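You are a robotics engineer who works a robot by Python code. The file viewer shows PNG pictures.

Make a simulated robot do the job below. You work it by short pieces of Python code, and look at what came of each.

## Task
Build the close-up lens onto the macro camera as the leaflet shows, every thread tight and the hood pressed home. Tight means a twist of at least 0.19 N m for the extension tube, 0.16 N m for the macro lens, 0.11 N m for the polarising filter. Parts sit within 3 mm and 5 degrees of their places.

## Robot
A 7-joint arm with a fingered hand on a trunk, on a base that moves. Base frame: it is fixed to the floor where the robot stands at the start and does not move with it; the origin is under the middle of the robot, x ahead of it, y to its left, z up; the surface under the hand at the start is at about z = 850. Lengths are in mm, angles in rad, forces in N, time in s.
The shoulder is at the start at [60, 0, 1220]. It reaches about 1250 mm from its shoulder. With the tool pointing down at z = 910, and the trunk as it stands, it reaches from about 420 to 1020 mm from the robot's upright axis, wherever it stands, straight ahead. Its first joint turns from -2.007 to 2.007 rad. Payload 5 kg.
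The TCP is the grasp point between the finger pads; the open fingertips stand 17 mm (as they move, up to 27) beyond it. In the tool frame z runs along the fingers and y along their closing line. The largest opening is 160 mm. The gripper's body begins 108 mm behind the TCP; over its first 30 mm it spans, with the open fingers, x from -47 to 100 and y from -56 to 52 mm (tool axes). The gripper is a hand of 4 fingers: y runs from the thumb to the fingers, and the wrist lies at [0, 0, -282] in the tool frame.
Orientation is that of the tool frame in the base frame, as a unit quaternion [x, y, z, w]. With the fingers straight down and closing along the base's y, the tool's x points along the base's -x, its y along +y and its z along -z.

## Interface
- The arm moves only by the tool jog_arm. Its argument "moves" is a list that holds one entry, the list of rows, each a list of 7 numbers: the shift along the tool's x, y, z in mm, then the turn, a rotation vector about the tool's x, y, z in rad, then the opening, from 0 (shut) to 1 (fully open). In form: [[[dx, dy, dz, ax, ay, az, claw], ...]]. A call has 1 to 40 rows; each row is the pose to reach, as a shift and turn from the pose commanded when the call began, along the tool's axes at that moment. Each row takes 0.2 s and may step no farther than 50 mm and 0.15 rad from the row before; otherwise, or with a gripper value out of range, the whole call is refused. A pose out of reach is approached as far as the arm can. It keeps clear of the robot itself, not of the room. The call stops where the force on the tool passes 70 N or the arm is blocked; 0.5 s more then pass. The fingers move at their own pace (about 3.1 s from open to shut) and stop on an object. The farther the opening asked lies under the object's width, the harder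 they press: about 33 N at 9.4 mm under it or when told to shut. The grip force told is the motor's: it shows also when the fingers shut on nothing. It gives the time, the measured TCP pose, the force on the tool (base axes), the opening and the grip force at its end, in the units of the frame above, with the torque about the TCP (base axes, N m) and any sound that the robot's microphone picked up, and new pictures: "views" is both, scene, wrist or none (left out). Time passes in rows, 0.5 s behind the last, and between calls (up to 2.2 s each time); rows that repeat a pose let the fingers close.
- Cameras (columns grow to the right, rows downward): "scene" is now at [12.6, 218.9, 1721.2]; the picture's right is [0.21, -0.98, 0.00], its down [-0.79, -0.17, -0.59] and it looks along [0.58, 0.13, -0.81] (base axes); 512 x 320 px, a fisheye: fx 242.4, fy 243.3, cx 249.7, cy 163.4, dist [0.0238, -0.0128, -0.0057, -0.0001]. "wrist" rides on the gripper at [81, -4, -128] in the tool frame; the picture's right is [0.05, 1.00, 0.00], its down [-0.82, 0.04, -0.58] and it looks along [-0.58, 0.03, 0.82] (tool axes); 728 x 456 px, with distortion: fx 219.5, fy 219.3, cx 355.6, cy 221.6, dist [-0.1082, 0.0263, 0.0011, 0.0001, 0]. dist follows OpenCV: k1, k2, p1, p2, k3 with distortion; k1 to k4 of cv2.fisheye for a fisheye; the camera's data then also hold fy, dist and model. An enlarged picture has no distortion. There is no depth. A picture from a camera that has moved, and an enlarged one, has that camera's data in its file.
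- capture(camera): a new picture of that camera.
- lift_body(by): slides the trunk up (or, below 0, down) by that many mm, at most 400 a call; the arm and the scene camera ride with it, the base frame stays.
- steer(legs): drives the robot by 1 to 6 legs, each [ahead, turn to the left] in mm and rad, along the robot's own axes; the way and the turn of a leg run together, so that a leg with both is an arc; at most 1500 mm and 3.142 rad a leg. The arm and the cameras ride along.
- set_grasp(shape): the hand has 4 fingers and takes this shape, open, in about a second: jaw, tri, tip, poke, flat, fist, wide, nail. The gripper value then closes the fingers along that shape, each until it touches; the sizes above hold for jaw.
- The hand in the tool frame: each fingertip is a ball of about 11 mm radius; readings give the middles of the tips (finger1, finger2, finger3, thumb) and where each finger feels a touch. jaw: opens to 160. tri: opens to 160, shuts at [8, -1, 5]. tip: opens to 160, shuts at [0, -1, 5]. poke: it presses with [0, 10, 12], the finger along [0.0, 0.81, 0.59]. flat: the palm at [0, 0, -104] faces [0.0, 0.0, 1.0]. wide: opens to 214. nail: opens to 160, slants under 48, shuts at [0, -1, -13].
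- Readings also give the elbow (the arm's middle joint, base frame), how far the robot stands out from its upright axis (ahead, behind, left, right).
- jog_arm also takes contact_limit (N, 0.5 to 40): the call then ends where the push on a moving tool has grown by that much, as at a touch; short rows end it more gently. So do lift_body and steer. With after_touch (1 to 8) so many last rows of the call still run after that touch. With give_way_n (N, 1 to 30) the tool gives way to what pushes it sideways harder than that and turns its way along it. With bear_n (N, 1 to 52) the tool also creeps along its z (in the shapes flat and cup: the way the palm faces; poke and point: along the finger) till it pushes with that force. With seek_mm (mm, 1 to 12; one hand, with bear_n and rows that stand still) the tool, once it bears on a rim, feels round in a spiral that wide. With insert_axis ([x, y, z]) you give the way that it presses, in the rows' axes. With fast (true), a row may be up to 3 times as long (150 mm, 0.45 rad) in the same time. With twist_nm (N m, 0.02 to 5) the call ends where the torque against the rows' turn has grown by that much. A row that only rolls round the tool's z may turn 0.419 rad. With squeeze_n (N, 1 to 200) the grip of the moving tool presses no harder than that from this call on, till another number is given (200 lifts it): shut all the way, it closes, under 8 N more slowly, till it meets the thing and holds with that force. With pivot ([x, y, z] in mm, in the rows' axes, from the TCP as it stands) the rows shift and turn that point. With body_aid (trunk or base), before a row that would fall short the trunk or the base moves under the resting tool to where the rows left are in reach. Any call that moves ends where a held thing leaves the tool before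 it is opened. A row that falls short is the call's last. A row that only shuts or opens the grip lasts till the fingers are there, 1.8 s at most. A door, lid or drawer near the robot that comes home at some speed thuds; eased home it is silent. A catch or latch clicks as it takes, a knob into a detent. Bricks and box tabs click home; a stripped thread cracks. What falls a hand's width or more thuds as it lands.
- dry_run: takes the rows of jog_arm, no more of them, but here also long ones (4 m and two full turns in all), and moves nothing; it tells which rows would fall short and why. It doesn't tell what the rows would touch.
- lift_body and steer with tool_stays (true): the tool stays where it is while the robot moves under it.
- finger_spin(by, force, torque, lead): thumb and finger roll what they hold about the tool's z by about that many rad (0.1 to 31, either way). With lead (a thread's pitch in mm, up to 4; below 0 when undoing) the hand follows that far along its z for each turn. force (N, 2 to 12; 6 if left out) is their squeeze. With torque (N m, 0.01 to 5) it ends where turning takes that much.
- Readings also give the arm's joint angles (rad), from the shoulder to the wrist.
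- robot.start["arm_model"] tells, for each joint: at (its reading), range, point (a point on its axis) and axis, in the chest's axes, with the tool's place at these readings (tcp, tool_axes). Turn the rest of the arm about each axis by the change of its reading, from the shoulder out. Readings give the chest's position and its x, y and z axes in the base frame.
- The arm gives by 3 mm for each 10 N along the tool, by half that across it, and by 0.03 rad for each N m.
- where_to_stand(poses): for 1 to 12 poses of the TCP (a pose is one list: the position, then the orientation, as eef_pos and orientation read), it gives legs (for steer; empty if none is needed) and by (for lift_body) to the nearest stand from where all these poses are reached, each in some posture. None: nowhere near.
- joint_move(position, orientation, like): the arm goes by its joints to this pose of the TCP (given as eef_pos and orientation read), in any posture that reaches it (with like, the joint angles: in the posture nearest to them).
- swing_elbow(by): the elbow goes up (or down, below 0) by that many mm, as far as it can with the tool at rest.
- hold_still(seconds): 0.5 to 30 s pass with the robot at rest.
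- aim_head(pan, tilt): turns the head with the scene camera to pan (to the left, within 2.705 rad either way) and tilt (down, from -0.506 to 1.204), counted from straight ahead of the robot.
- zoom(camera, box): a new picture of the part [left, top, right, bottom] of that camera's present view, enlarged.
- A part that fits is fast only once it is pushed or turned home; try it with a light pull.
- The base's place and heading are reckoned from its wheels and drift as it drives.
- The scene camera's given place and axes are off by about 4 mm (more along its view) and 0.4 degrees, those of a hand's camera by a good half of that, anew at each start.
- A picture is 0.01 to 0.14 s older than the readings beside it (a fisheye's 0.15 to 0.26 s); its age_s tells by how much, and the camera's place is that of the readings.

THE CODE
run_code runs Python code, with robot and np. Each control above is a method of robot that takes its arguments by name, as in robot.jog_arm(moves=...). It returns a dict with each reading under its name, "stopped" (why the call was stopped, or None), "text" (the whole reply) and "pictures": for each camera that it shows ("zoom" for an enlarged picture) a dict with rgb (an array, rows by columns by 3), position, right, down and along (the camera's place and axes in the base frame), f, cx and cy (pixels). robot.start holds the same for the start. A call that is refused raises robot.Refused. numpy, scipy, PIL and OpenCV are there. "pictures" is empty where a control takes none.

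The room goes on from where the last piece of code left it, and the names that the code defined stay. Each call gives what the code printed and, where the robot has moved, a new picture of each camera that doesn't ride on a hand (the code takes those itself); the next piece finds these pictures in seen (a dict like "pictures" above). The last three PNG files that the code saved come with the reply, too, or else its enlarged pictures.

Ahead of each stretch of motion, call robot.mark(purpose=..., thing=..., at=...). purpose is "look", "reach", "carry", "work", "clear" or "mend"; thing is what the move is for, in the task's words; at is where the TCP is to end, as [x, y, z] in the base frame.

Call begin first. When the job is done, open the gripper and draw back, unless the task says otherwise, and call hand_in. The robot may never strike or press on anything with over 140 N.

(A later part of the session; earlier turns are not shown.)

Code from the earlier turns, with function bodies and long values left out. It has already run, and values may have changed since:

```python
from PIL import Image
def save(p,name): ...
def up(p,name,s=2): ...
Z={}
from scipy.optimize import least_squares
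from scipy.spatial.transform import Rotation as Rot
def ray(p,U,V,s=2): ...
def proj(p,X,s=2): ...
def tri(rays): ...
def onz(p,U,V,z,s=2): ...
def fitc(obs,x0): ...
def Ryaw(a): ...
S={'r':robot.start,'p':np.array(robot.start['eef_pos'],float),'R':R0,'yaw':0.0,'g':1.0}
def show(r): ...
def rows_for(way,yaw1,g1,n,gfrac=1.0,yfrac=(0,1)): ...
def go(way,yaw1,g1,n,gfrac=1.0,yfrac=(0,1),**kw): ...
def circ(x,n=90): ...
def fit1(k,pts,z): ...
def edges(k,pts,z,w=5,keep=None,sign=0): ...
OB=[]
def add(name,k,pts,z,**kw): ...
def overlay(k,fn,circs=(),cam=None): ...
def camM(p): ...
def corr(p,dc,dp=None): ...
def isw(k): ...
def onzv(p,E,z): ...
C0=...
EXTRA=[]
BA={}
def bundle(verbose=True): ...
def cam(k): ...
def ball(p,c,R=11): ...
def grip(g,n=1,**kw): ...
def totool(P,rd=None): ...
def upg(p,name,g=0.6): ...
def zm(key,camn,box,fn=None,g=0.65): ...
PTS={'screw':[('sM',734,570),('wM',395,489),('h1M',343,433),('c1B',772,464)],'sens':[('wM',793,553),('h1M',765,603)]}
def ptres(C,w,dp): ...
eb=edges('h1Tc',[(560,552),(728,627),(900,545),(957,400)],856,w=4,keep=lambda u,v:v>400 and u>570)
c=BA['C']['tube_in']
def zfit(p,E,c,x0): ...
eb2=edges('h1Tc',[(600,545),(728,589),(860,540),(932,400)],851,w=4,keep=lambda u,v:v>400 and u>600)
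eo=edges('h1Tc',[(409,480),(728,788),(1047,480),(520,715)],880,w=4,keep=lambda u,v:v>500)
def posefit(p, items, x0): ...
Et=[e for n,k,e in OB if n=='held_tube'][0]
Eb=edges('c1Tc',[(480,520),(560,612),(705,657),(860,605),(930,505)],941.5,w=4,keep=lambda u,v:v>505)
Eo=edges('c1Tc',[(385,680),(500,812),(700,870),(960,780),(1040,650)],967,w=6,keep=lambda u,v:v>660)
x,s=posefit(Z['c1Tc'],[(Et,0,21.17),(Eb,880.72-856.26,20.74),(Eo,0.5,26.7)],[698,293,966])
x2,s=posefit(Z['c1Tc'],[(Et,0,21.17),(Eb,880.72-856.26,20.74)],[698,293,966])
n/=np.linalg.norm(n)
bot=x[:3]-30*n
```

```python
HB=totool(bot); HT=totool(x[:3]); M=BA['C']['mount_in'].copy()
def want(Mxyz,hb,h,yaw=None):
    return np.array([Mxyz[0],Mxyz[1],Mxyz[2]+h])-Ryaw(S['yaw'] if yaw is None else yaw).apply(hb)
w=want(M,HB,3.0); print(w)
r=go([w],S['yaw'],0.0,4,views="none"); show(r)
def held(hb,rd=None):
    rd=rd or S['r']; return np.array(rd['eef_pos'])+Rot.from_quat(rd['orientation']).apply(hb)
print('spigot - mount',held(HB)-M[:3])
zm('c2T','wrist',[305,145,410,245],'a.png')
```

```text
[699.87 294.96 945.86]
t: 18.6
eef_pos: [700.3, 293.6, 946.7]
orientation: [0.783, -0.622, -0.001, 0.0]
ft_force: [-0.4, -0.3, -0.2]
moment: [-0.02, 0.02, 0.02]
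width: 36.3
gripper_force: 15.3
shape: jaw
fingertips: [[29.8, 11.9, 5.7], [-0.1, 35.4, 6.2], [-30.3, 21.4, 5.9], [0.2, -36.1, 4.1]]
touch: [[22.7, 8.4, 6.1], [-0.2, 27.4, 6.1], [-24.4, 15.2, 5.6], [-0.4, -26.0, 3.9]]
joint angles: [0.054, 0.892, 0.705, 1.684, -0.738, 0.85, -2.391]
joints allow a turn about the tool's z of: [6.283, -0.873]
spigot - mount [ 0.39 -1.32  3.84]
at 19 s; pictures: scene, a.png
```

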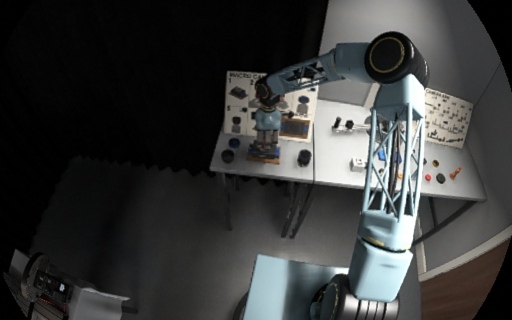

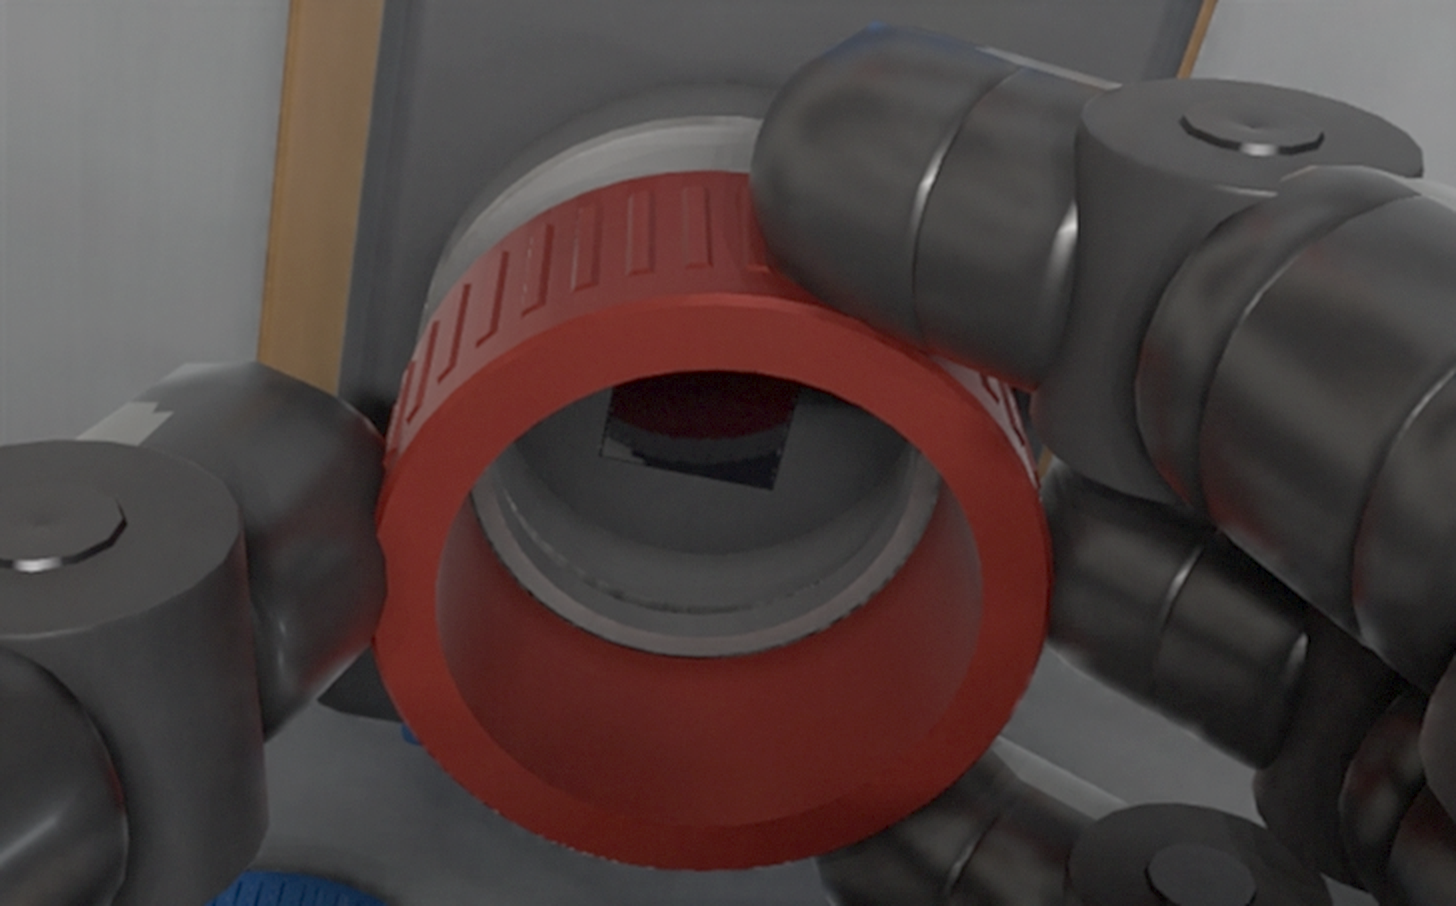

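```python
def rows_base(ds,g=0.0):
    return [[*map(float,S['R'].inv().apply(d)),0,0,0,g] for d in ds]
err=held(HB)-M[:3]
ds=[(-err[0],-err[1],-1.0)]+[(-err[0],-err[1],-z) for z in (2.2,3.4,4.6,5.8,7,8.2,9.4,10.6)]
r=robot.jog_arm(moves=[rows_base(ds)],contact_limit=4,views="none"); S['r']=r; show(r); print(r['stopped'])
print('spigot - mount',held(HB)-M[:3])
zm('c3T','wrist',[305,145,410,245],'a.png')
```

```text
t: 20.5
eef_pos: [698.8, 296.5, 939.6]
orientation: [0.783, -0.622, -0.001, 0.0]
ft_force: [-0.4, -1.4, -0.9]
moment: [-0.04, 0.07, 0.0]
width: 36.6
gripper_force: 14.9
shape: jaw
fingertips: [[29.8, 11.9, 5.7], [-0.1, 35.4, 6.2], [-29.9, 18.8, 6.5], [0.2, -37.0, 3.6]]
touch: [[23.5, 7.9, 6.6], [-0.4, 25.8, 6.3], [-23.8, 14.8, 6.4], [-0.5, -26.6, 3.5]]
joint angles: [0.049, 0.901, 0.7, 1.686, -0.744, 0.841, -2.386]
joints allow a turn about the tool's z of: [6.283, -0.873]
stopped in row 7: the force on the tool changed by as much as was asked; the commanded pose now lies on the row's line, as far along as the tool got
stopped in row 7: the force on the tool changed by as much as was asked; the commanded pose now lies on the row's line, as far along as the tool got
spigot - mount [-1.11  1.58 -3.26]
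at 21 s; pictures: scene, a.png
```

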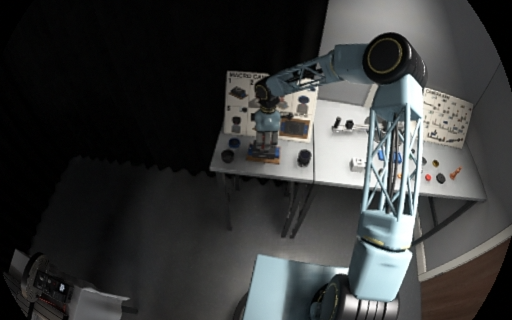

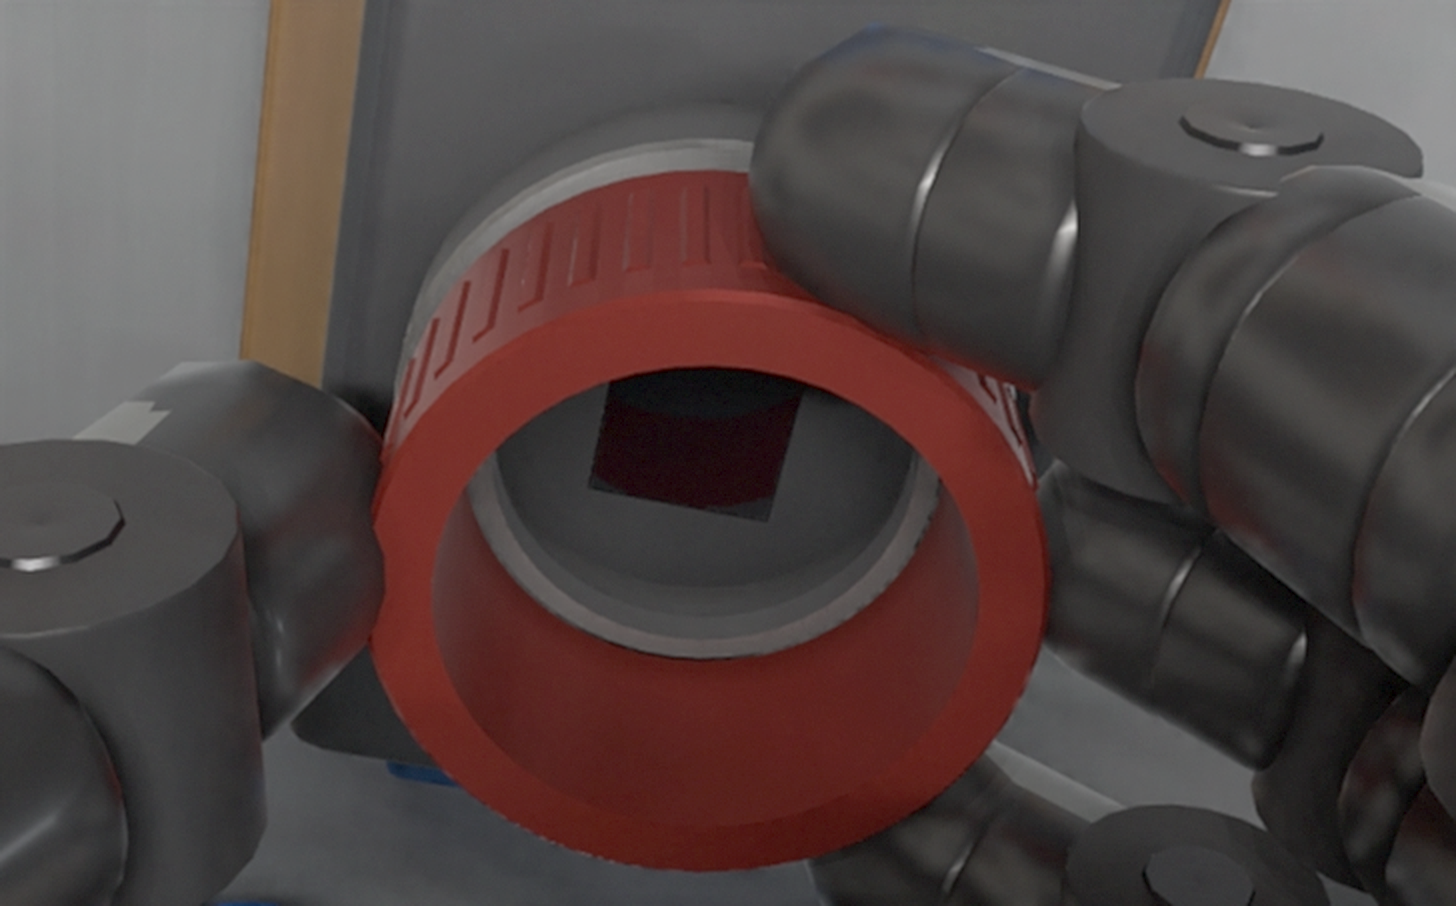

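```python
def tubepose(k,zt,pt_top=[(434,590),(708,368),(980,590),(708,826)],pt_b=[(480,520),(560,612),(705,658),(860,605),(930,505)]):
    Z[k+'c']=cam(k)
    Et=edges(k+'c',pt_top,zt,w=6); Eb=edges(k+'c',pt_b,zt-24.5,w=5,keep=lambda u,v:v>520)
    x,s=posefit(Z[k+'c'],[(Et,0,21.17),(Eb,24.46,20.74)],[698,295,zt]); n=np.array([x[3],x[4],1.]);n/=np.linalg.norm(n)
    print('top',x[:3],'tilt',np.degrees(x[3:]),'bottom',x[:3]-30*n,'tool top',totool(x[:3],Z[k]['read']),'tool bottom',totool(x[:3]-30*n,Z[k]['read']),s)
    return x
x=tubepose('c3T',941); x2=tubepose('c2T',948)
for k,pts in (('c2T',[(773,489),(600,456)]),('c3T',[(768,521),(589,488)]),('c1T',[(760,423)])):
    print(k,[onz(cam(k),u,v,906.5) for u,v in pts])
print(tri([ray(cam('wM'),793,553),ray(cam('h1M'),765,603),ray(cam('c2T'),600,456)]))
print(tri([ray(cam('wM'),848,467),ray(cam('h1M'),835,500),ray(cam('c1T'),760,423)]))
```

```text
c3Tc 105 [698.3  294.96 941.    21.08] 0.04
c3Tc 46 [698.4  294.28 916.5   21.41] 0.13
top [698.21 295.27 940.55] tilt [ 0.12 -0.07] bottom [698.15 295.3  910.55] tool top [ 1.06  0.86 -0.95] tool bottom [ 1.06  0.87 29.05] 0.13676047380924647
c2Tc 106 [698.81 295.86 948.    21.12] 0.13
c2Tc 48 [699.44 295.07 923.5   21.15] 0.09
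top [698.81 295.69 948.34] tilt [-0.96  0.62] bottom [699.31 295.36 918.34] tool top [-2.38  0.98 -1.63] tool bottom [-1.9   0.53 28.36] 0.07867356128291064
c2T [array([689.29, 305.46, 906.5 ]), array([706.61, 306.61, 906.5 ])]
c3T [array([689.21, 304.55, 906.5 ]), array([706.46, 305.78, 906.5 ])]
c1T [array([689.18, 305.45, 906.5 ])]
(array([706.25, 307.87, 904.23]), [0.11, 0.15, 0.16])
(array([688.78, 306.49, 904.3 ]), [0.07, 0.1, 0.03])
at 21 s; pictures: none, as the robot has not moved
```

```python
for k in ('wR','h1T','g1','g2','g3','g4','c1','c1T','c2T','c3T'):
    rd=Z[k]['read']; print(k,totool(Z[k]['position'],rd),Z[k]['position'],rd['eef_pos'],Rot.from_quat(rd['orientation']).inv().apply(Z[k]['along'])*100)
print(S['r']['text'])
```

```text
wR [  81.4   -4.3 -127.8] [ 630.   -91.9 1245.1] [711.4, -87.6, 1117.3] [-57.75   3.03  81.58]
h1T [  81.72   -5.43 -128.67] [ 681.4  122.9 1105.3] [760.3, 144.7, 976.6] [-57.68   3.05  81.63]
g1 [  80.81   -4.78 -128.43] [ 675.5  121.6 1005.5] [753.9, 142.6, 877.2] [-57.76   3.25  81.57]
g2 [  81.23   -4.63 -128.91] [ 651.1  130.  1007. ] [732.5, 138.6, 878.4] [-57.54   3.13  81.72]
g3 [  81.49   -4.3  -128.76] [ 651.1  130.  1007.2] [732.5, 138.7, 878.6] [-57.67   2.93  81.64]
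g4 [  81.39   -4.31 -128.76] [ 651.2  130.3 1006.9] [732.5, 139.0, 878.3] [-57.66   2.92  81.65]
c1 [  81.32   -2.88 -127.37] [ 721.8  214.1 1093.5] [700.8, 292.5, 966.0] [-57.73   3.01  81.61]
c1T [  81.32   -2.88 -127.37] [ 721.8  214.1 1093.5] [700.8, 292.5, 966.0] [-57.73   3.01  81.61]
c2T [  79.49   -3.51 -128.23] [ 721.9  216.8 1074.8] [700.3, 293.6, 946.7] [-57.4    2.77  81.83]
c3T [  83.06   -3.4  -127.33] [ 721.1  216.2 1066.8] [698.8, 296.5, 939.6] [-57.6    2.85  81.69]
t: 20.5
eef_pos: [698.8, 296.5, 939.6]
orientation: [0.783, -0.622, -0.001, 0.0]
ft_force: [-0.4, -1.4, -0.9]
moment: [-0.04, 0.07, 0.0]
width: 36.6
gripper_force: 14.9
shape: jaw
fingertips: [[29.8, 11.9, 5.7], [-0.1, 35.4, 6.2], [-29.9, 18.8, 6.5], [0.2, -37.0, 3.6]]
touch: [[23.5, 7.9, 6.6], [-0.4, 25.8, 6.3], [-23.8, 14.8, 6.4], [-0.5, -26.6, 3.5]]
joint angles: [0.049, 0.901, 0.7, 1.686, -0.744, 0.841, -2.386]
elbow: [473.6, 6.7, 1503.0]
joints allow a turn about the tool's z of: [6.283, -0.873]
trunk travel left (down, up): [-575.0, 415.0]
robot x, y, heading: [-0.0, 0.9, -0.002]
stands out: [787.0, 310.0, 364.0, 350.0]
chest position: [0.2, 0.7, 1220.3]
chest axes: [[1.0, 0.0, -0.0002], [0.0, 1.0, -0.0001], [0.0002, 0.0001, 1.0]]
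head pan, tilt: [0.213, 0.937]
stopped in row 7: the force on the tool changed by as much as was asked; the commanded pose now lies on the row's line, as far along as the tool got
at 21 s; pictures: none, as the robot has not moved
```

```python
robot.mark(purpose="work",thing="extension tube",at=[699,295,937])
def yaw_of(rd):
    v=Rot.from_quat(rd['orientation']).apply([-1,0,0]); a=np.arctan2(v[1],v[0])
    return a+2*np.pi*np.round((S['yaw']-a)/(2*np.pi))
def turn(ang,step,piv,g=0.0,**kw):
    n=int(np.ceil(abs(ang)/step-1e-9)); rows=[[0,0,0,0,0,ang*(i+1)/n,g] for i in range(n)]
    q0=S['r']['joint angles'][6]
    r=robot.jog_arm(moves=[rows],pivot=[float(v) for v in piv],views="none",**kw); S['r']=r
    S['yaw']-=r['joint angles'][6]-q0; S['yaw']=float(yaw_of(r)); S['R']=Ryaw(S['yaw']); S['g']=g
    show(r); print('yaw',round(S['yaw'],3)); return r
r=turn(3.0,0.2,[-1,0,0],squeeze_n=6,bear_n=3,twist_nm=0.12)
zm('t1','wrist',[305,145,410,245],'a.png')
zm('t1s','scene',[238,112,290,164],'b.png')
```

```text
t: 24.0
eef_pos: [698.3, 301.6, 938.6]
orientation: [0.568, 0.823, 0.003, -0.001]
ft_force: [-1.4, 5.3, 0.5]
moment: [-0.01, 0.01, 0.02]
width: 37.0
gripper_force: 6.3
shape: jaw
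fingertips: [[30.8, 10.8, 6.4], [-0.1, 35.4, 6.2], [-30.6, 21.1, 6.1], [0.2, -37.0, 3.6]]
touch: [[22.9, 9.5, 6.8], [-0.4, 25.3, 5.8], [-24.5, 14.9, 5.8], [0.3, -26.6, 4.2]]
joint angles: [-0.436, 0.768, 0.002, 1.688, 0.007, 0.681, 0.068]
joints allow a turn about the tool's z of: [3.665, -3.84]
yaw -1.208
at 24 s; pictures: scene, a.png, b.png
```

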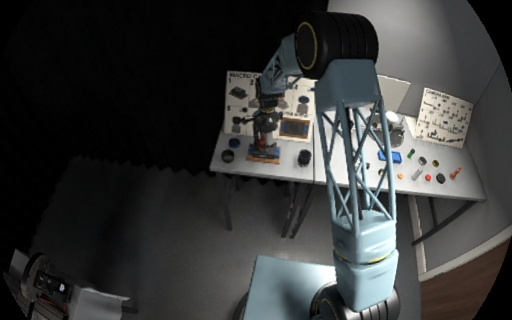

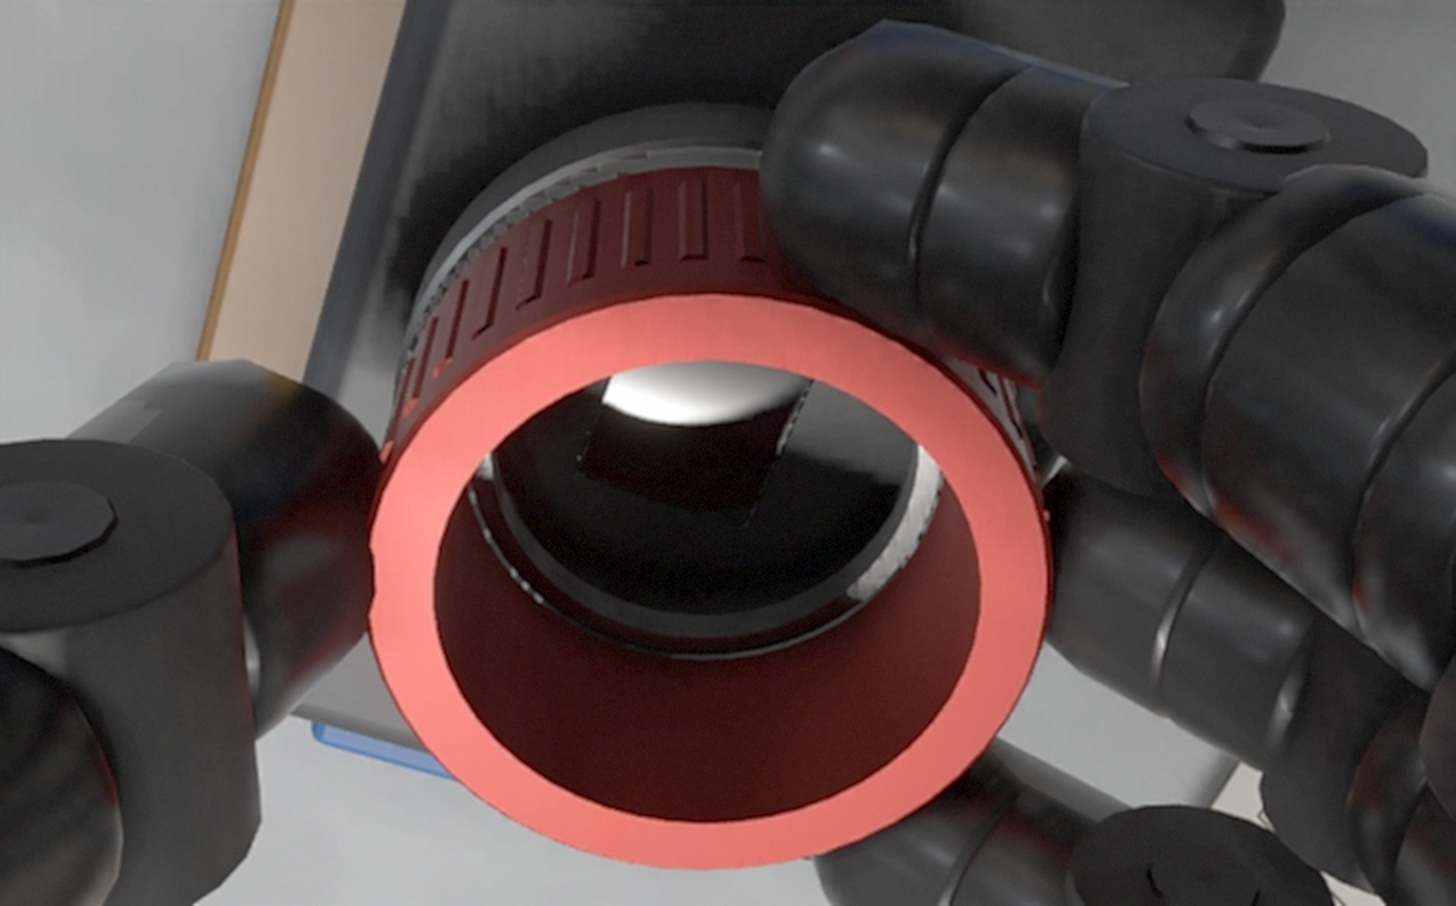

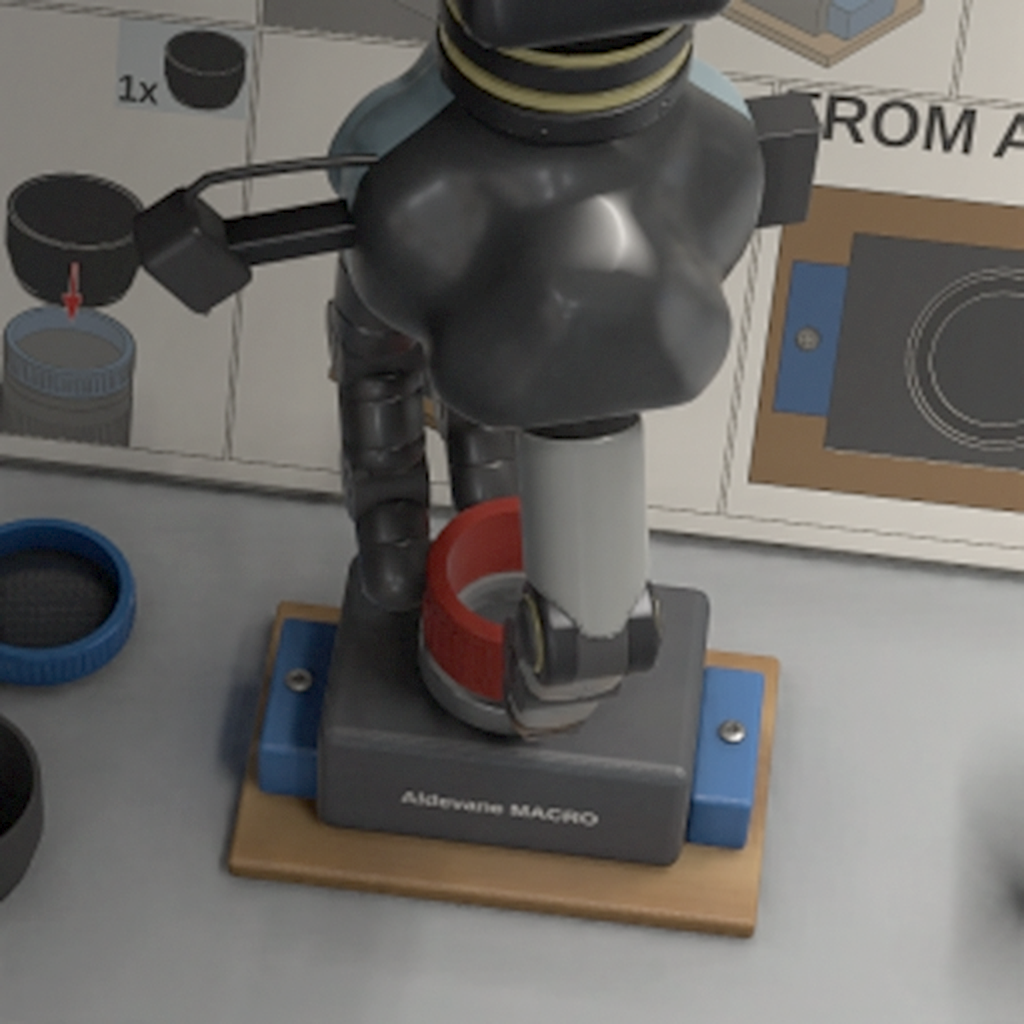

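```python
print(Z['t1']['position'],totool(Z['t1']['position']))
x=tubepose('t1',939.5,pt_top=[(435,585),(708,360),(981,585),(708,822)],pt_b=[(482,520),(560,614),(705,658),(860,605),(930,505)])
zm('t1w','wrist',[280,70,440,250],'a.png')
print(S['r']['text'])
```

```text
[ 666.4  372.1 1067.7] [  77.88   -4.33 -128.73]
t1c 113 [700.42 297.17 939.5   21.36] 0.03
t1c 32 [700.23 297.65 915.    21.07] 0.08
top [700.06 297.97 940.91] tilt [ 0.18 -0.33] bottom [699.97 298.14 910.91] tool top [-4.01  0.37 -2.33] tool bottom [-3.97  0.23 27.67] 0.03668666274455435
t: 24.0
eef_pos: [698.3, 301.6, 938.6]
orientation: [0.568, 0.823, 0.003, -0.001]
ft_force: [-1.4, 5.3, 0.5]
moment: [-0.01, 0.01, 0.02]
width: 37.0
gripper_force: 6.3
shape: jaw
fingertips: [[30.8, 10.8, 6.4], [-0.1, 35.4, 6.2], [-30.6, 21.1, 6.1], [0.2, -37.0, 3.6]]
touch: [[22.9, 9.5, 6.8], [-0.4, 25.3, 5.8], [-24.5, 14.9, 5.8], [0.3, -26.6, 4.2]]
joint angles: [-0.436, 0.768, 0.002, 1.688, 0.007, 0.681, 0.068]
elbow: [401.9, 161.2, 1550.6]
joints allow a turn about the tool's z of: [3.665, -3.84]
trunk travel left (down, up): [-575.0, 415.0]
robot x, y, heading: [-0.0, 0.9, -0.002]
stands out: [780.0, 310.0, 400.0, 350.0]
chest position: [0.0, 1.0, 1220.3]
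chest axes: [[1.0, 0.0002, 0.0], [-0.0002, 1.0, -0.0004], [0.0, 0.0004, 1.0]]
head pan, tilt: [0.213, 0.937]
at 24 s; pictures: a.png
```

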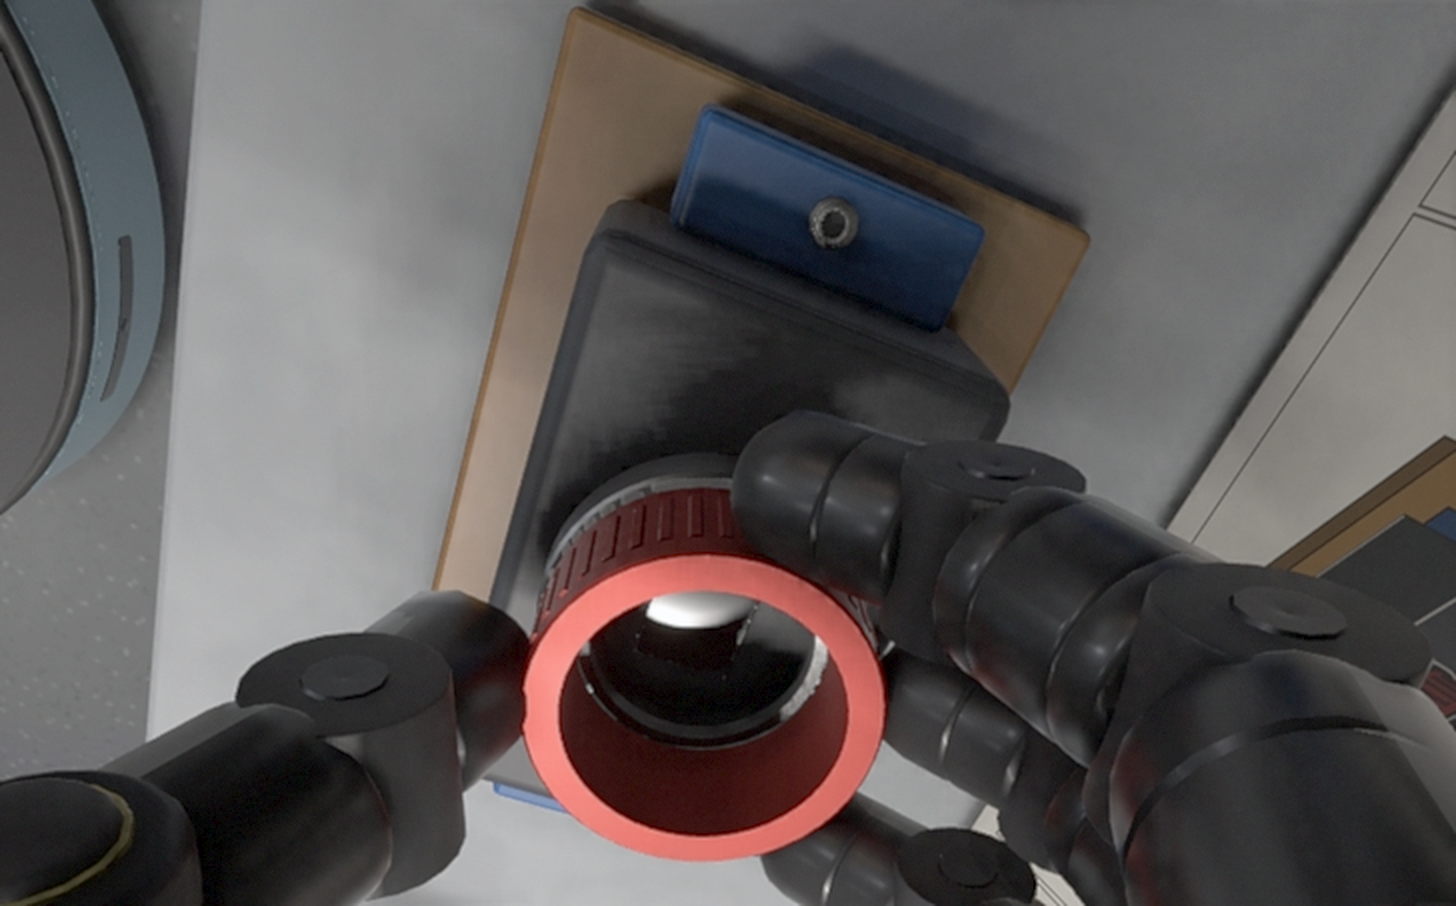

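```python
def crop(k,box,s=4,g=0.5):
    im=Image.fromarray(np.asarray(Z[k]['rgb']).astype(np.uint8)); b=[v/2 for v in box]
    im=im.resize((int((box[2]-box[0])*s),int((box[3]-box[1])*s)),Image.LANCZOS,box=b)
    return (255*(np.asarray(im)/255.)**g).astype(np.uint8)
Image.fromarray(np.vstack([crop('c3T',(550,440,850,560)),crop('t1',(550,440,850,560),g=0.35)])).save('a.png')
Image.fromarray(np.vstack([crop('c3T',(500,80,800,220)),crop('t1',(500,80,800,220))])).save('b.png')
```

```text
at 24 s; pictures: a.png, b.png
```

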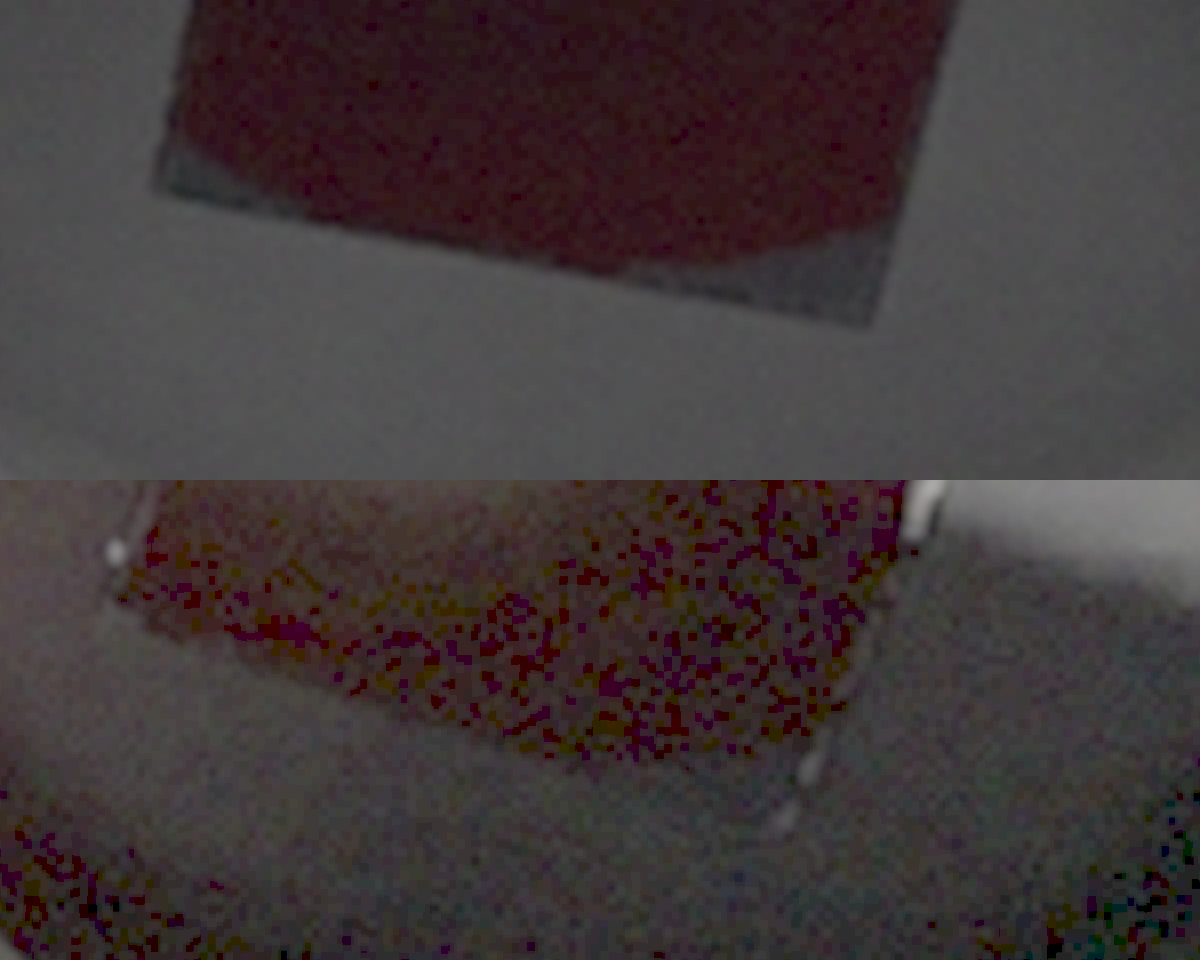

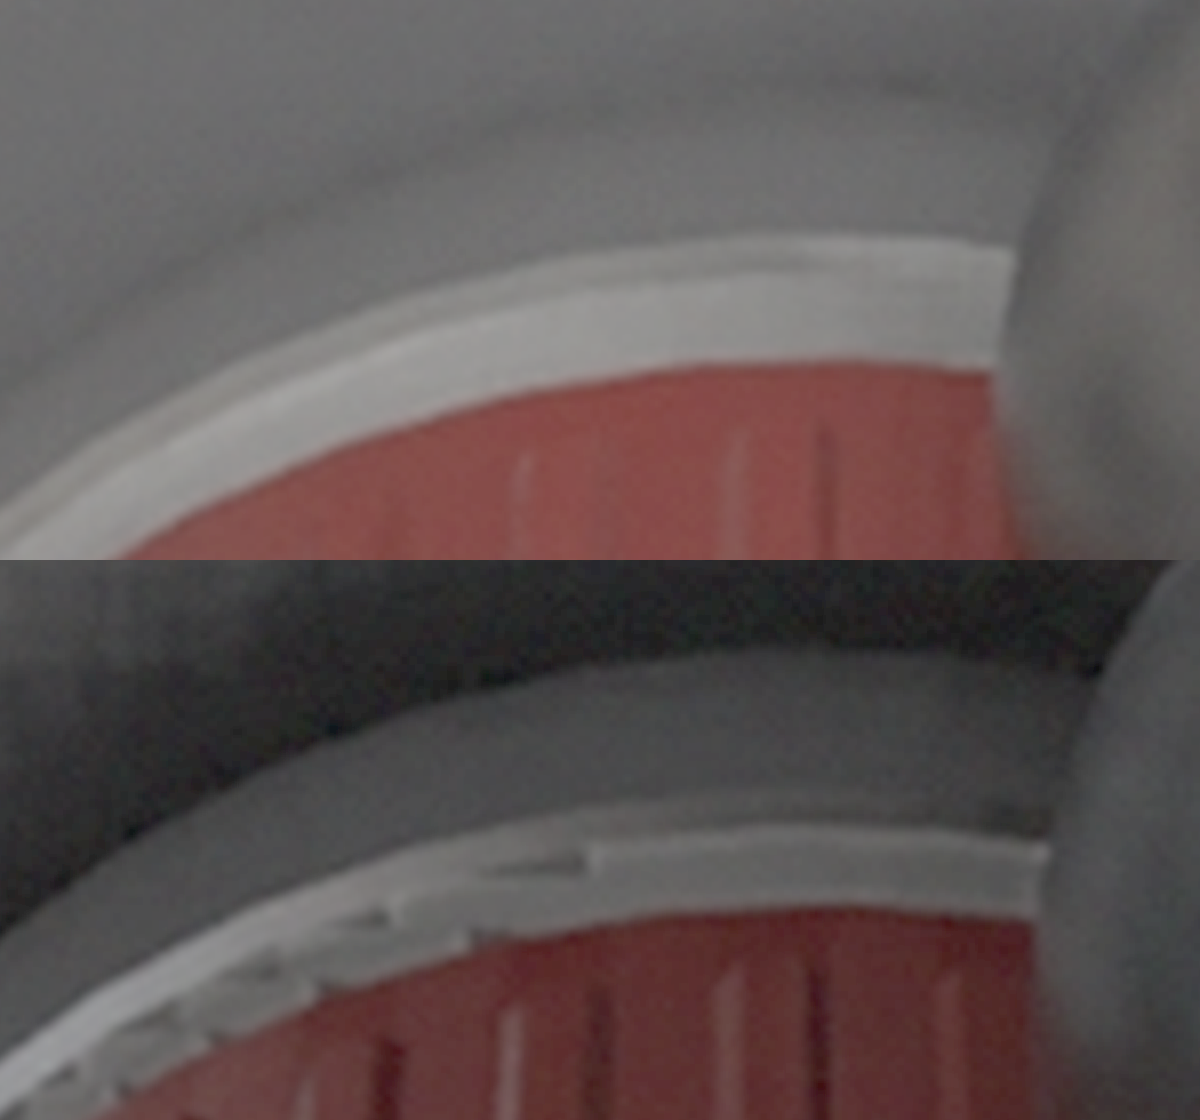

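```python
OB[:]=[o for o in OB if o[0]!='held_tube']; EXTRA[:]=[EXTRA[0],ptres]
C0['tube_c3']=[698,295,940.5,21.17]; C0['tube_t1']=[698,295,940.1,21.17]
add('tube_c3','c3T',[(434,590),(708,368),(980,590),(708,826)],940.5,w=6)
add('tube_t1','t1',[(435,585),(708,360),(981,585),(708,822)],940.5,w=6)
for nm in ('tube_c3','tube_t1'):
    EXTRA.append(lambda C,w,dp,nm=nm:np.r_[(C[nm][:2]-C['mount_in'][:2])/0.1,(C[nm][3]-C['tube_in'][3])/0.03])
EXTRA.append(lambda C,w,dp:(C['tube_c3'][2]-C['tube_t1'][2]-0.42)/0.15)
bundle()
CAMT=np.array([81.3,-4.3,-128.3])
def tcp_from_cam(k):
    p=Z[k]; Rm=Rot.from_quat(p['read']['orientation']); return p['position']-Rm.apply(CAMT)+BA['dp'].get(p['read']['t'],np.zeros(6))[:3]
for k,nm in (('c3T','tube_c3'),('t1','tube_t1')):
    print(k,tcp_from_cam(k),Rot.from_quat(Z[k]['read']['orientation']).inv().apply(BA['C'][nm][:3]-tcp_from_cam(k)))
```

```text
tube_c3 c3T 102 [699.04 294.81 940.5   20.95] 0.05
tube_t1 t1 113 [699.26 298.09 940.5   20.98] 0.04
wrist [-1.19  0.5  -0.46 -0.74  5.26  0.92] [0.26 1.07 1.49 0.96 1.1  1.29]
scene [-0.64  0.09  2.62 -3.21  4.4  -0.67] [1.75 1.69 1.83 1.3  1.61 1.13]
0.0 [-0.23 -0.1   0.49 -0.2  -0.69  0.43]
2.5 [ 0.19  0.73 -0.49  0.62  0.52 -0.22]
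17.4 [ 0.11 -0.25  0.02 -0.99  0.04  0.28]
20.5 [ 0.19 -0.04  0.17  0.48  0.21  0.  ]
24.0 [-0.27 -0.36 -0.17 -0.09 -0.16 -0.03]
filt_in [726.21 442.22 866.37  24.15] [0.34 0.4  1.92 0.03]
glass [684.31 115.4  910.33  19.81] [0.22 0.23 1.86 0.03]
hood_in [635.15 447.89 885.06  27.27] [0.34 0.4  1.89 0.04]
lens_out [684.33 115.41 915.18  27.85] [0.22 0.23 1.87 0.05]
mount_in [699.22 296.24 912.12  21.19] [0.21 0.22 1.88 0.03]
tube_c3 [699.2  296.24 939.55  21.27] [0.22 0.23 1.86 0.04]
tube_in [756.51 143.64 878.92  21.28] [0.24 0.25 1.88 0.03]
tube_t1 [699.24 296.27 939.16  21.29] [0.21 0.22 1.86 0.04]
rms 0.23082806234561812
c3T [698.51 294.54 938.8 ] [-1.5  -1.05 -0.74]
t1 [699.21 298.04 938.84] [-1.66 -0.6  -0.33]
at 24 s; pictures: none, as the robot has not moved
```

```python
def turn(ang,step,piv,g=0.0,shift=(0,0,0),**kw):
    n=int(np.ceil(abs(ang)/step-1e-9)); sh=S['R'].inv().apply(shift)
    rows=[[*map(float,sh*min(1,(i+1)/2)),0,0,ang*(i+1)/n,g] for i in range(n)]
    y0=S['yaw']
    r=robot.jog_arm(moves=[rows],pivot=[float(v) for v in piv],views="none",**kw); S['r']=r
    if r['stopped'] is None: S['yaw']=y0-ang
    else:
        v=Rot.from_quat(r['orientation']).apply([-1,0,0]); a=np.arctan2(v[1],v[0])
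        d=np.mod((y0-a)*np.sign(ang)+0.1,2*np.pi)-0.1; S['yaw']=float(y0-np.sign(ang)*d)
    S['R']=Ryaw(S['yaw']); S['g']=g
    show(r); print('yaw',round(S['yaw'],3),'turned',round(y0-S['yaw'],3)); return r
r=turn(3.0,0.25,[-1.7,-0.8,0],shift=(0,0.6,0),bear_n=3,twist_nm=0.12)
zm('t2','wrist',[305,145,410,245],'a.png')
```

```text
t: 27.3
eef_pos: [698.9, 296.1, 937.5]
orientation: [0.862, -0.507, -0.001, -0.002]
ft_force: [1.9, 0.5, 3.0]
moment: [0.02, -0.03, 0.02]
width: 37.4
gripper_force: 5.9
shape: jaw
fingertips: [[30.8, 10.8, 6.4], [-0.6, 34.7, 4.8], [-30.4, 21.5, 6.2], [0.2, -38.6, 3.5]]
touch: [[21.9, 8.1, 7.5], [0.0, 24.9, 5.3], [-24.0, 13.9, 5.6], [-0.6, -27.8, 4.0]]
joint angles: [-0.906, 0.899, -0.689, 1.688, 0.744, 0.834, 2.513]
joints allow a turn about the tool's z of: [0.698, -6.283]
yaw -4.208 turned 3.0
at 27 s; pictures: scene, a.png
```

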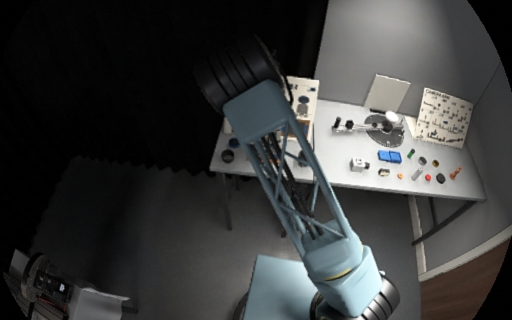

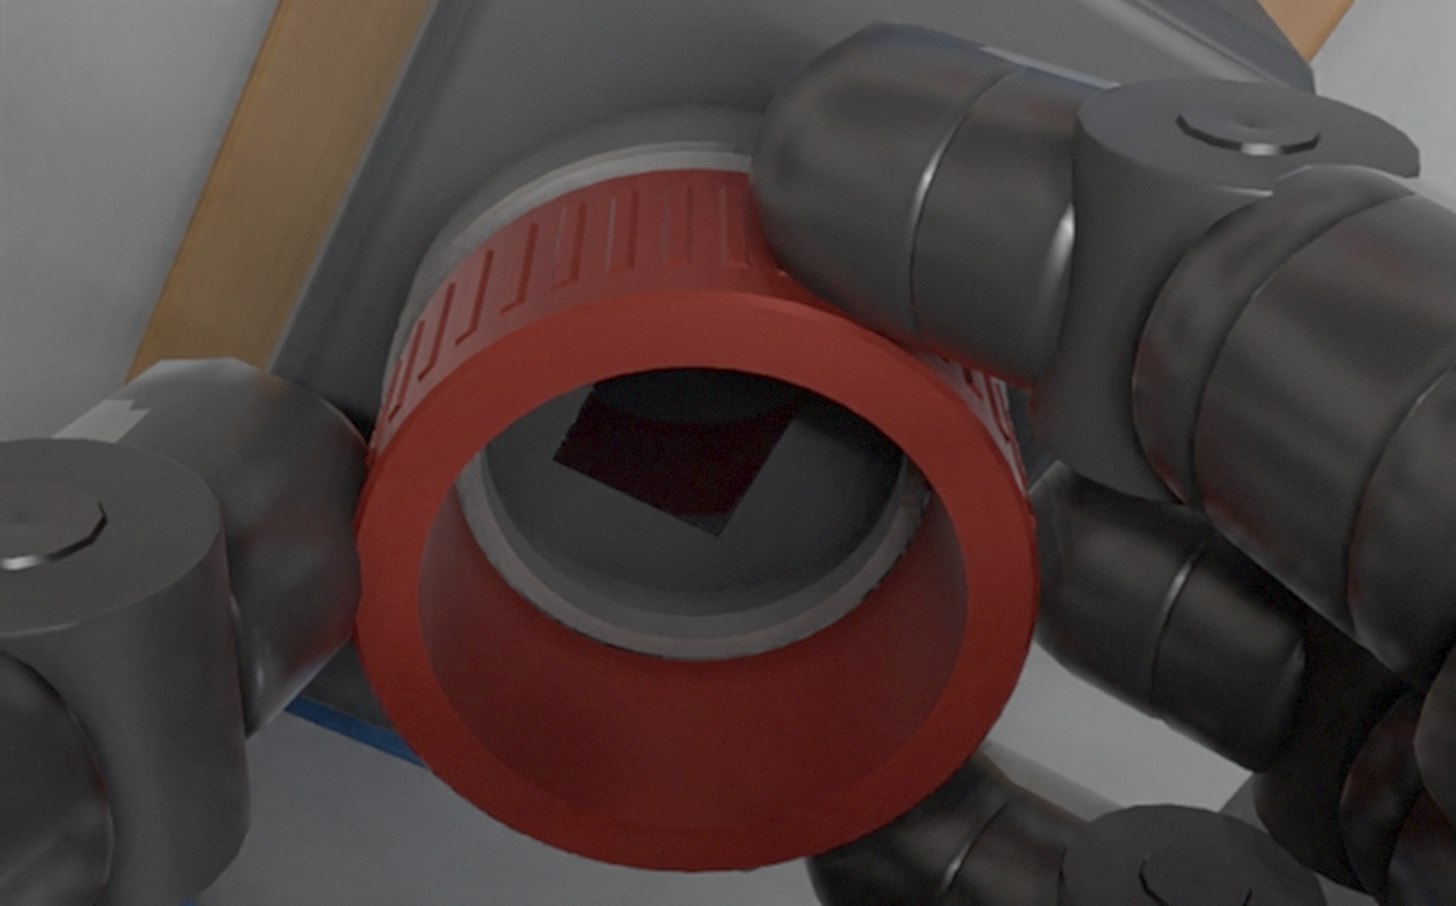

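```python
def rewind(ang,a,b,gopen,gclose,dz=0.0,squeeze=6,step=0.4,nclose=2):
    a=np.array([a[0],a[1],0.]); b=np.array([b[0],b[1],0.]); n=int(np.ceil(ang/step))
    rows=[[0,0,0,0,0,0,gopen]]
    for i in range(1,n+1):
        th=-ang*i/n; bb=a+(b-a)*min(1,i/3)
        p=a-Rot.from_rotvec([0,0,th]).apply(bb); rows.append([p[0],p[1],dz*i/n,0,0,th,gopen])
    rows+= [rows[-1][:6]+[gclose]]*nclose
    rows=[[float(v) for v in q] for q in rows]
    r=robot.jog_arm(moves=[rows],squeeze_n=squeeze,views="none"); S['r']=r
    if r['stopped'] is None: S['yaw']+=ang; S['R']=Ryaw(S['yaw']); S['g']=gclose
    show(r); return r
r=rewind(6.0,(-1.7,-1.6),(0,-1),0.41,0.28,squeeze=7)
zm('t3','wrist',[305,145,410,245],'a.png')
```

```text
t: 33.9
eef_pos: [699.0, 298.8, 935.6]
orientation: [0.783, -0.622, 0.003, -0.001]
ft_force: [2.2, -0.2, -0.5]
mean force: [2.0, 0.2, -0.05]
moment: [0.01, 0.02, -0.03]
width: 48.6
gripper_force: 6.6
shape: jaw
fingertips: [[29.6, 32.2, 5.6], [0.2, 35.8, 5.7], [-29.9, 30.8, 6.4], [0.8, -37.2, 4.2]]
touch: [-, [0.7, 26.7, 5.6], -, [-0.9, -26.9, 4.5]]
joint angles: [0.059, 0.915, 0.723, 1.686, -0.78, 0.846, -2.356]
joints allow a turn about the tool's z of: [6.283, -0.873]
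at 34 s; pictures: scene, a.png
```

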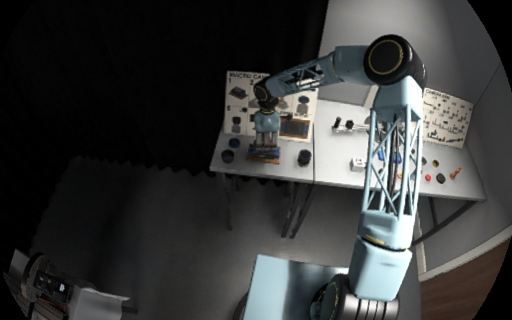

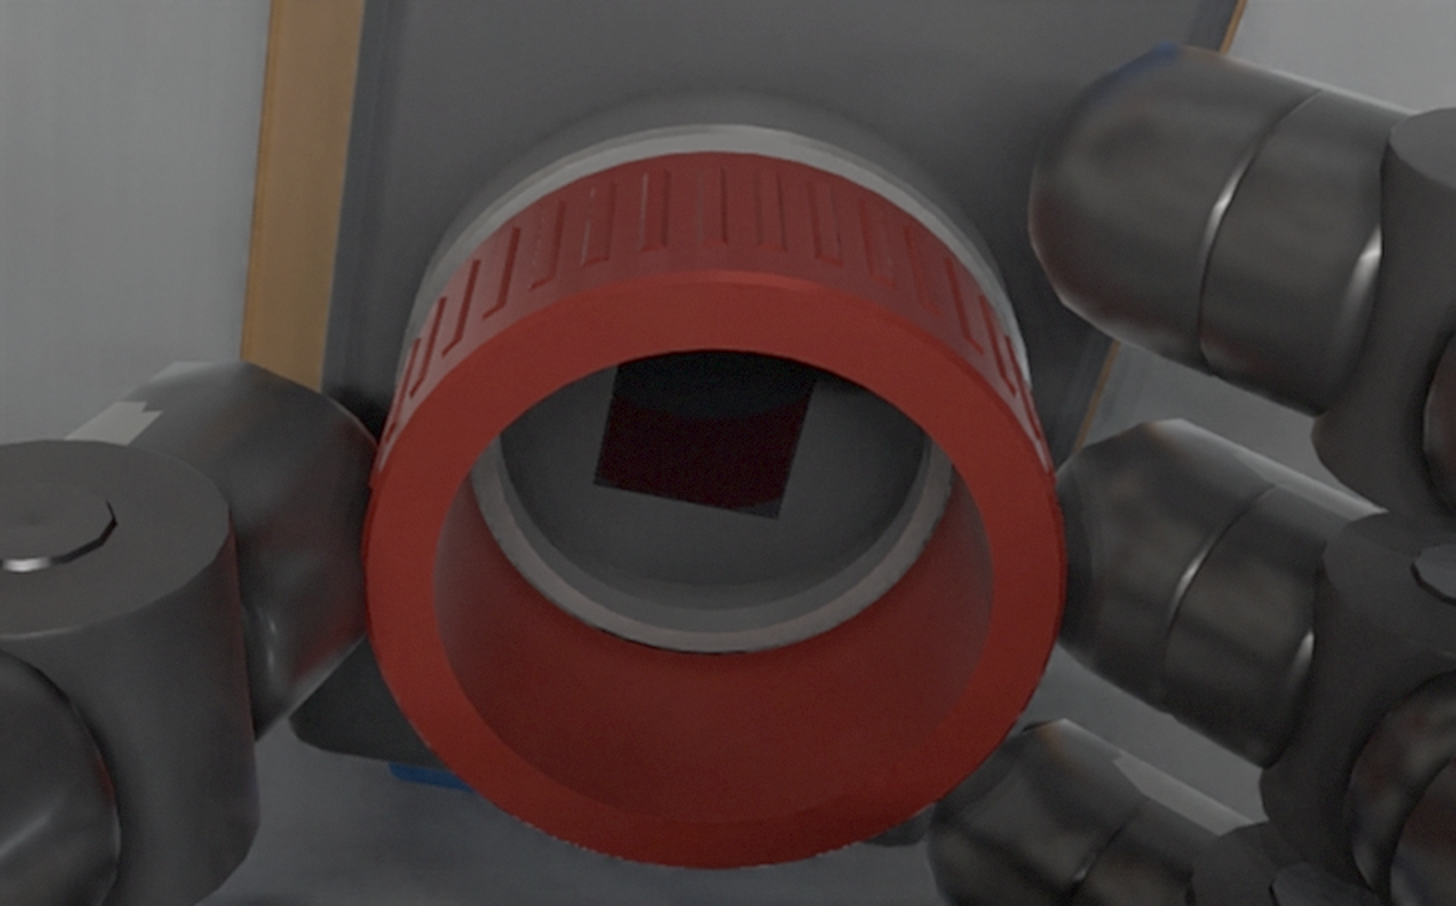

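```python
Mx=BA['C']['mount_in']
for k in ('c1T','h1M','wM'): Z[k+'c']=cam(k)
e=edges('c1Tc',[(560,552),(705,578),(850,540)],Mx[2],w=4,keep=lambda u,v:v>530 and 540<u<860); print('mount outer far edge',zfit(Z['c1Tc'],e,Mx,[912,28]), np.median(np.hypot(*(onzv(Z['c1Tc'],e,Mx[2])[:,:2]-Mx[:2]).T)))
e=edges('c1Tc',[(480,178),(600,92),(700,71),(770,78)],Mx[2],w=4,keep=lambda u,v:v<190 and u<770); print('mount chamfer outer', [np.median(np.hypot(*(onzv(Z['c1Tc'],e,Mx[2]-d)[:,:2]-Mx[:2]).T)) for d in (0,0.6,1)])
Z['t3c']=cam('t3')
Et=edges('t3c',[(436,580),(712,350),(994,580),(712,821)],938.5,w=6)
def fitR(p,E,R,x0):
    def f(x): return np.hypot(*(onzv(p,E,x[2])[:,:2]-x[:2]).T)-R
    r=least_squares(f,x0); return r.x
top=fitR(Z['t3c'],Et,21.28,[699,296,938]); print(top, Rot.from_quat(S['r']['orientation']).inv().apply(top-tcp_from_cam('t3')))
def depth(p,E,c,R):
    return least_squares(lambda z:np.hypot(*(onzv(p,E,z[0])[:,:2]-c[:2]).T)-R,[c[2]-20]).x[0]
e1=edges('t3c',[(520,215),(715,152),(900,208)],914,w=5,keep=lambda u,v:v<200)
e2=edges('t3c',[(520,186),(715,124),(900,180)],912,w=4,keep=lambda u,v:v<170)
for R in (26.3,26.85): print('red bottom',R,top[2]-depth(Z['t3c'],e1,top,R))
for R in (27.5,28,28.5): print('mount edge',R,top[2]-depth(Z['t3c'],e2,top,R))
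print([onz(Z['t3c'],u,v,top[2]-35)[:2]-top[:2] for u,v in [(595,484),(778,518)]])
```

```text
c1Tc 20 [699.55 295.34 912.12  28.21] 0.05
mount outer far edge (array([910.51,  28.25]), np.float64(0.0575812618303705)) 27.299139632502598
c1Tc 22 [699.25 296.11 912.12  27.85] 0.02
mount chamfer outer [np.float64(27.96349296309505), np.float64(27.81571760590367), np.float64(27.701175984510375)]
t3c 103 [699.96 296.31 938.5   21.11] 0.04
[699.78 296.93 937.49] [ 0.67 -0.58 -3.08]
t3c 21 [699.88 296.64 914.    26.8 ] 0.02
t3c 20 [700.1  295.86 912.    27.49] 0.02
red bottom 26.3 25.889272048020416
red bottom 26.85 24.214933552901584
mount edge 27.5 28.83808720815466
mount edge 28 27.261884412516565
mount edge 28.5 25.6909968750889
[array([ 8.15, 11.5 ]), array([-9.4 , 10.27])]
at 34 s; pictures: none, as the robot has not moved
```

```python
r=turn(6.0,0.3,[0.3,-0.7,0],g=0.28,bear_n=2,twist_nm=0.1)
zm('t4','wrist',[305,145,410,245],'a.png')
```

```text
t: 40.0
eef_pos: [698.7, 297.4, 933.5]
orientation: [0.861, -0.509, 0.0, -0.004]
ft_force: [2.1, 2.8, 1.5]
moment: [0.01, -0.03, 0.04]
width: 46.6
gripper_force: 6.3
shape: jaw
fingertips: [[30.4, 31.5, 5.4], [-0.1, 35.5, 6.5], [-30.3, 29.7, 5.3], [0.8, -37.2, 4.2]]
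touch: [-, [-0.4, 27.5, 6.1], -, [0.0, -26.1, 3.9]]
joint angles: [-0.897, 0.895, -0.667, 1.689, 0.731, 0.815, 2.529]
joints allow a turn about the tool's z of: [0.698, -6.283]
yaw -4.208 turned 6.0
at 40 s; pictures: scene, a.png
```

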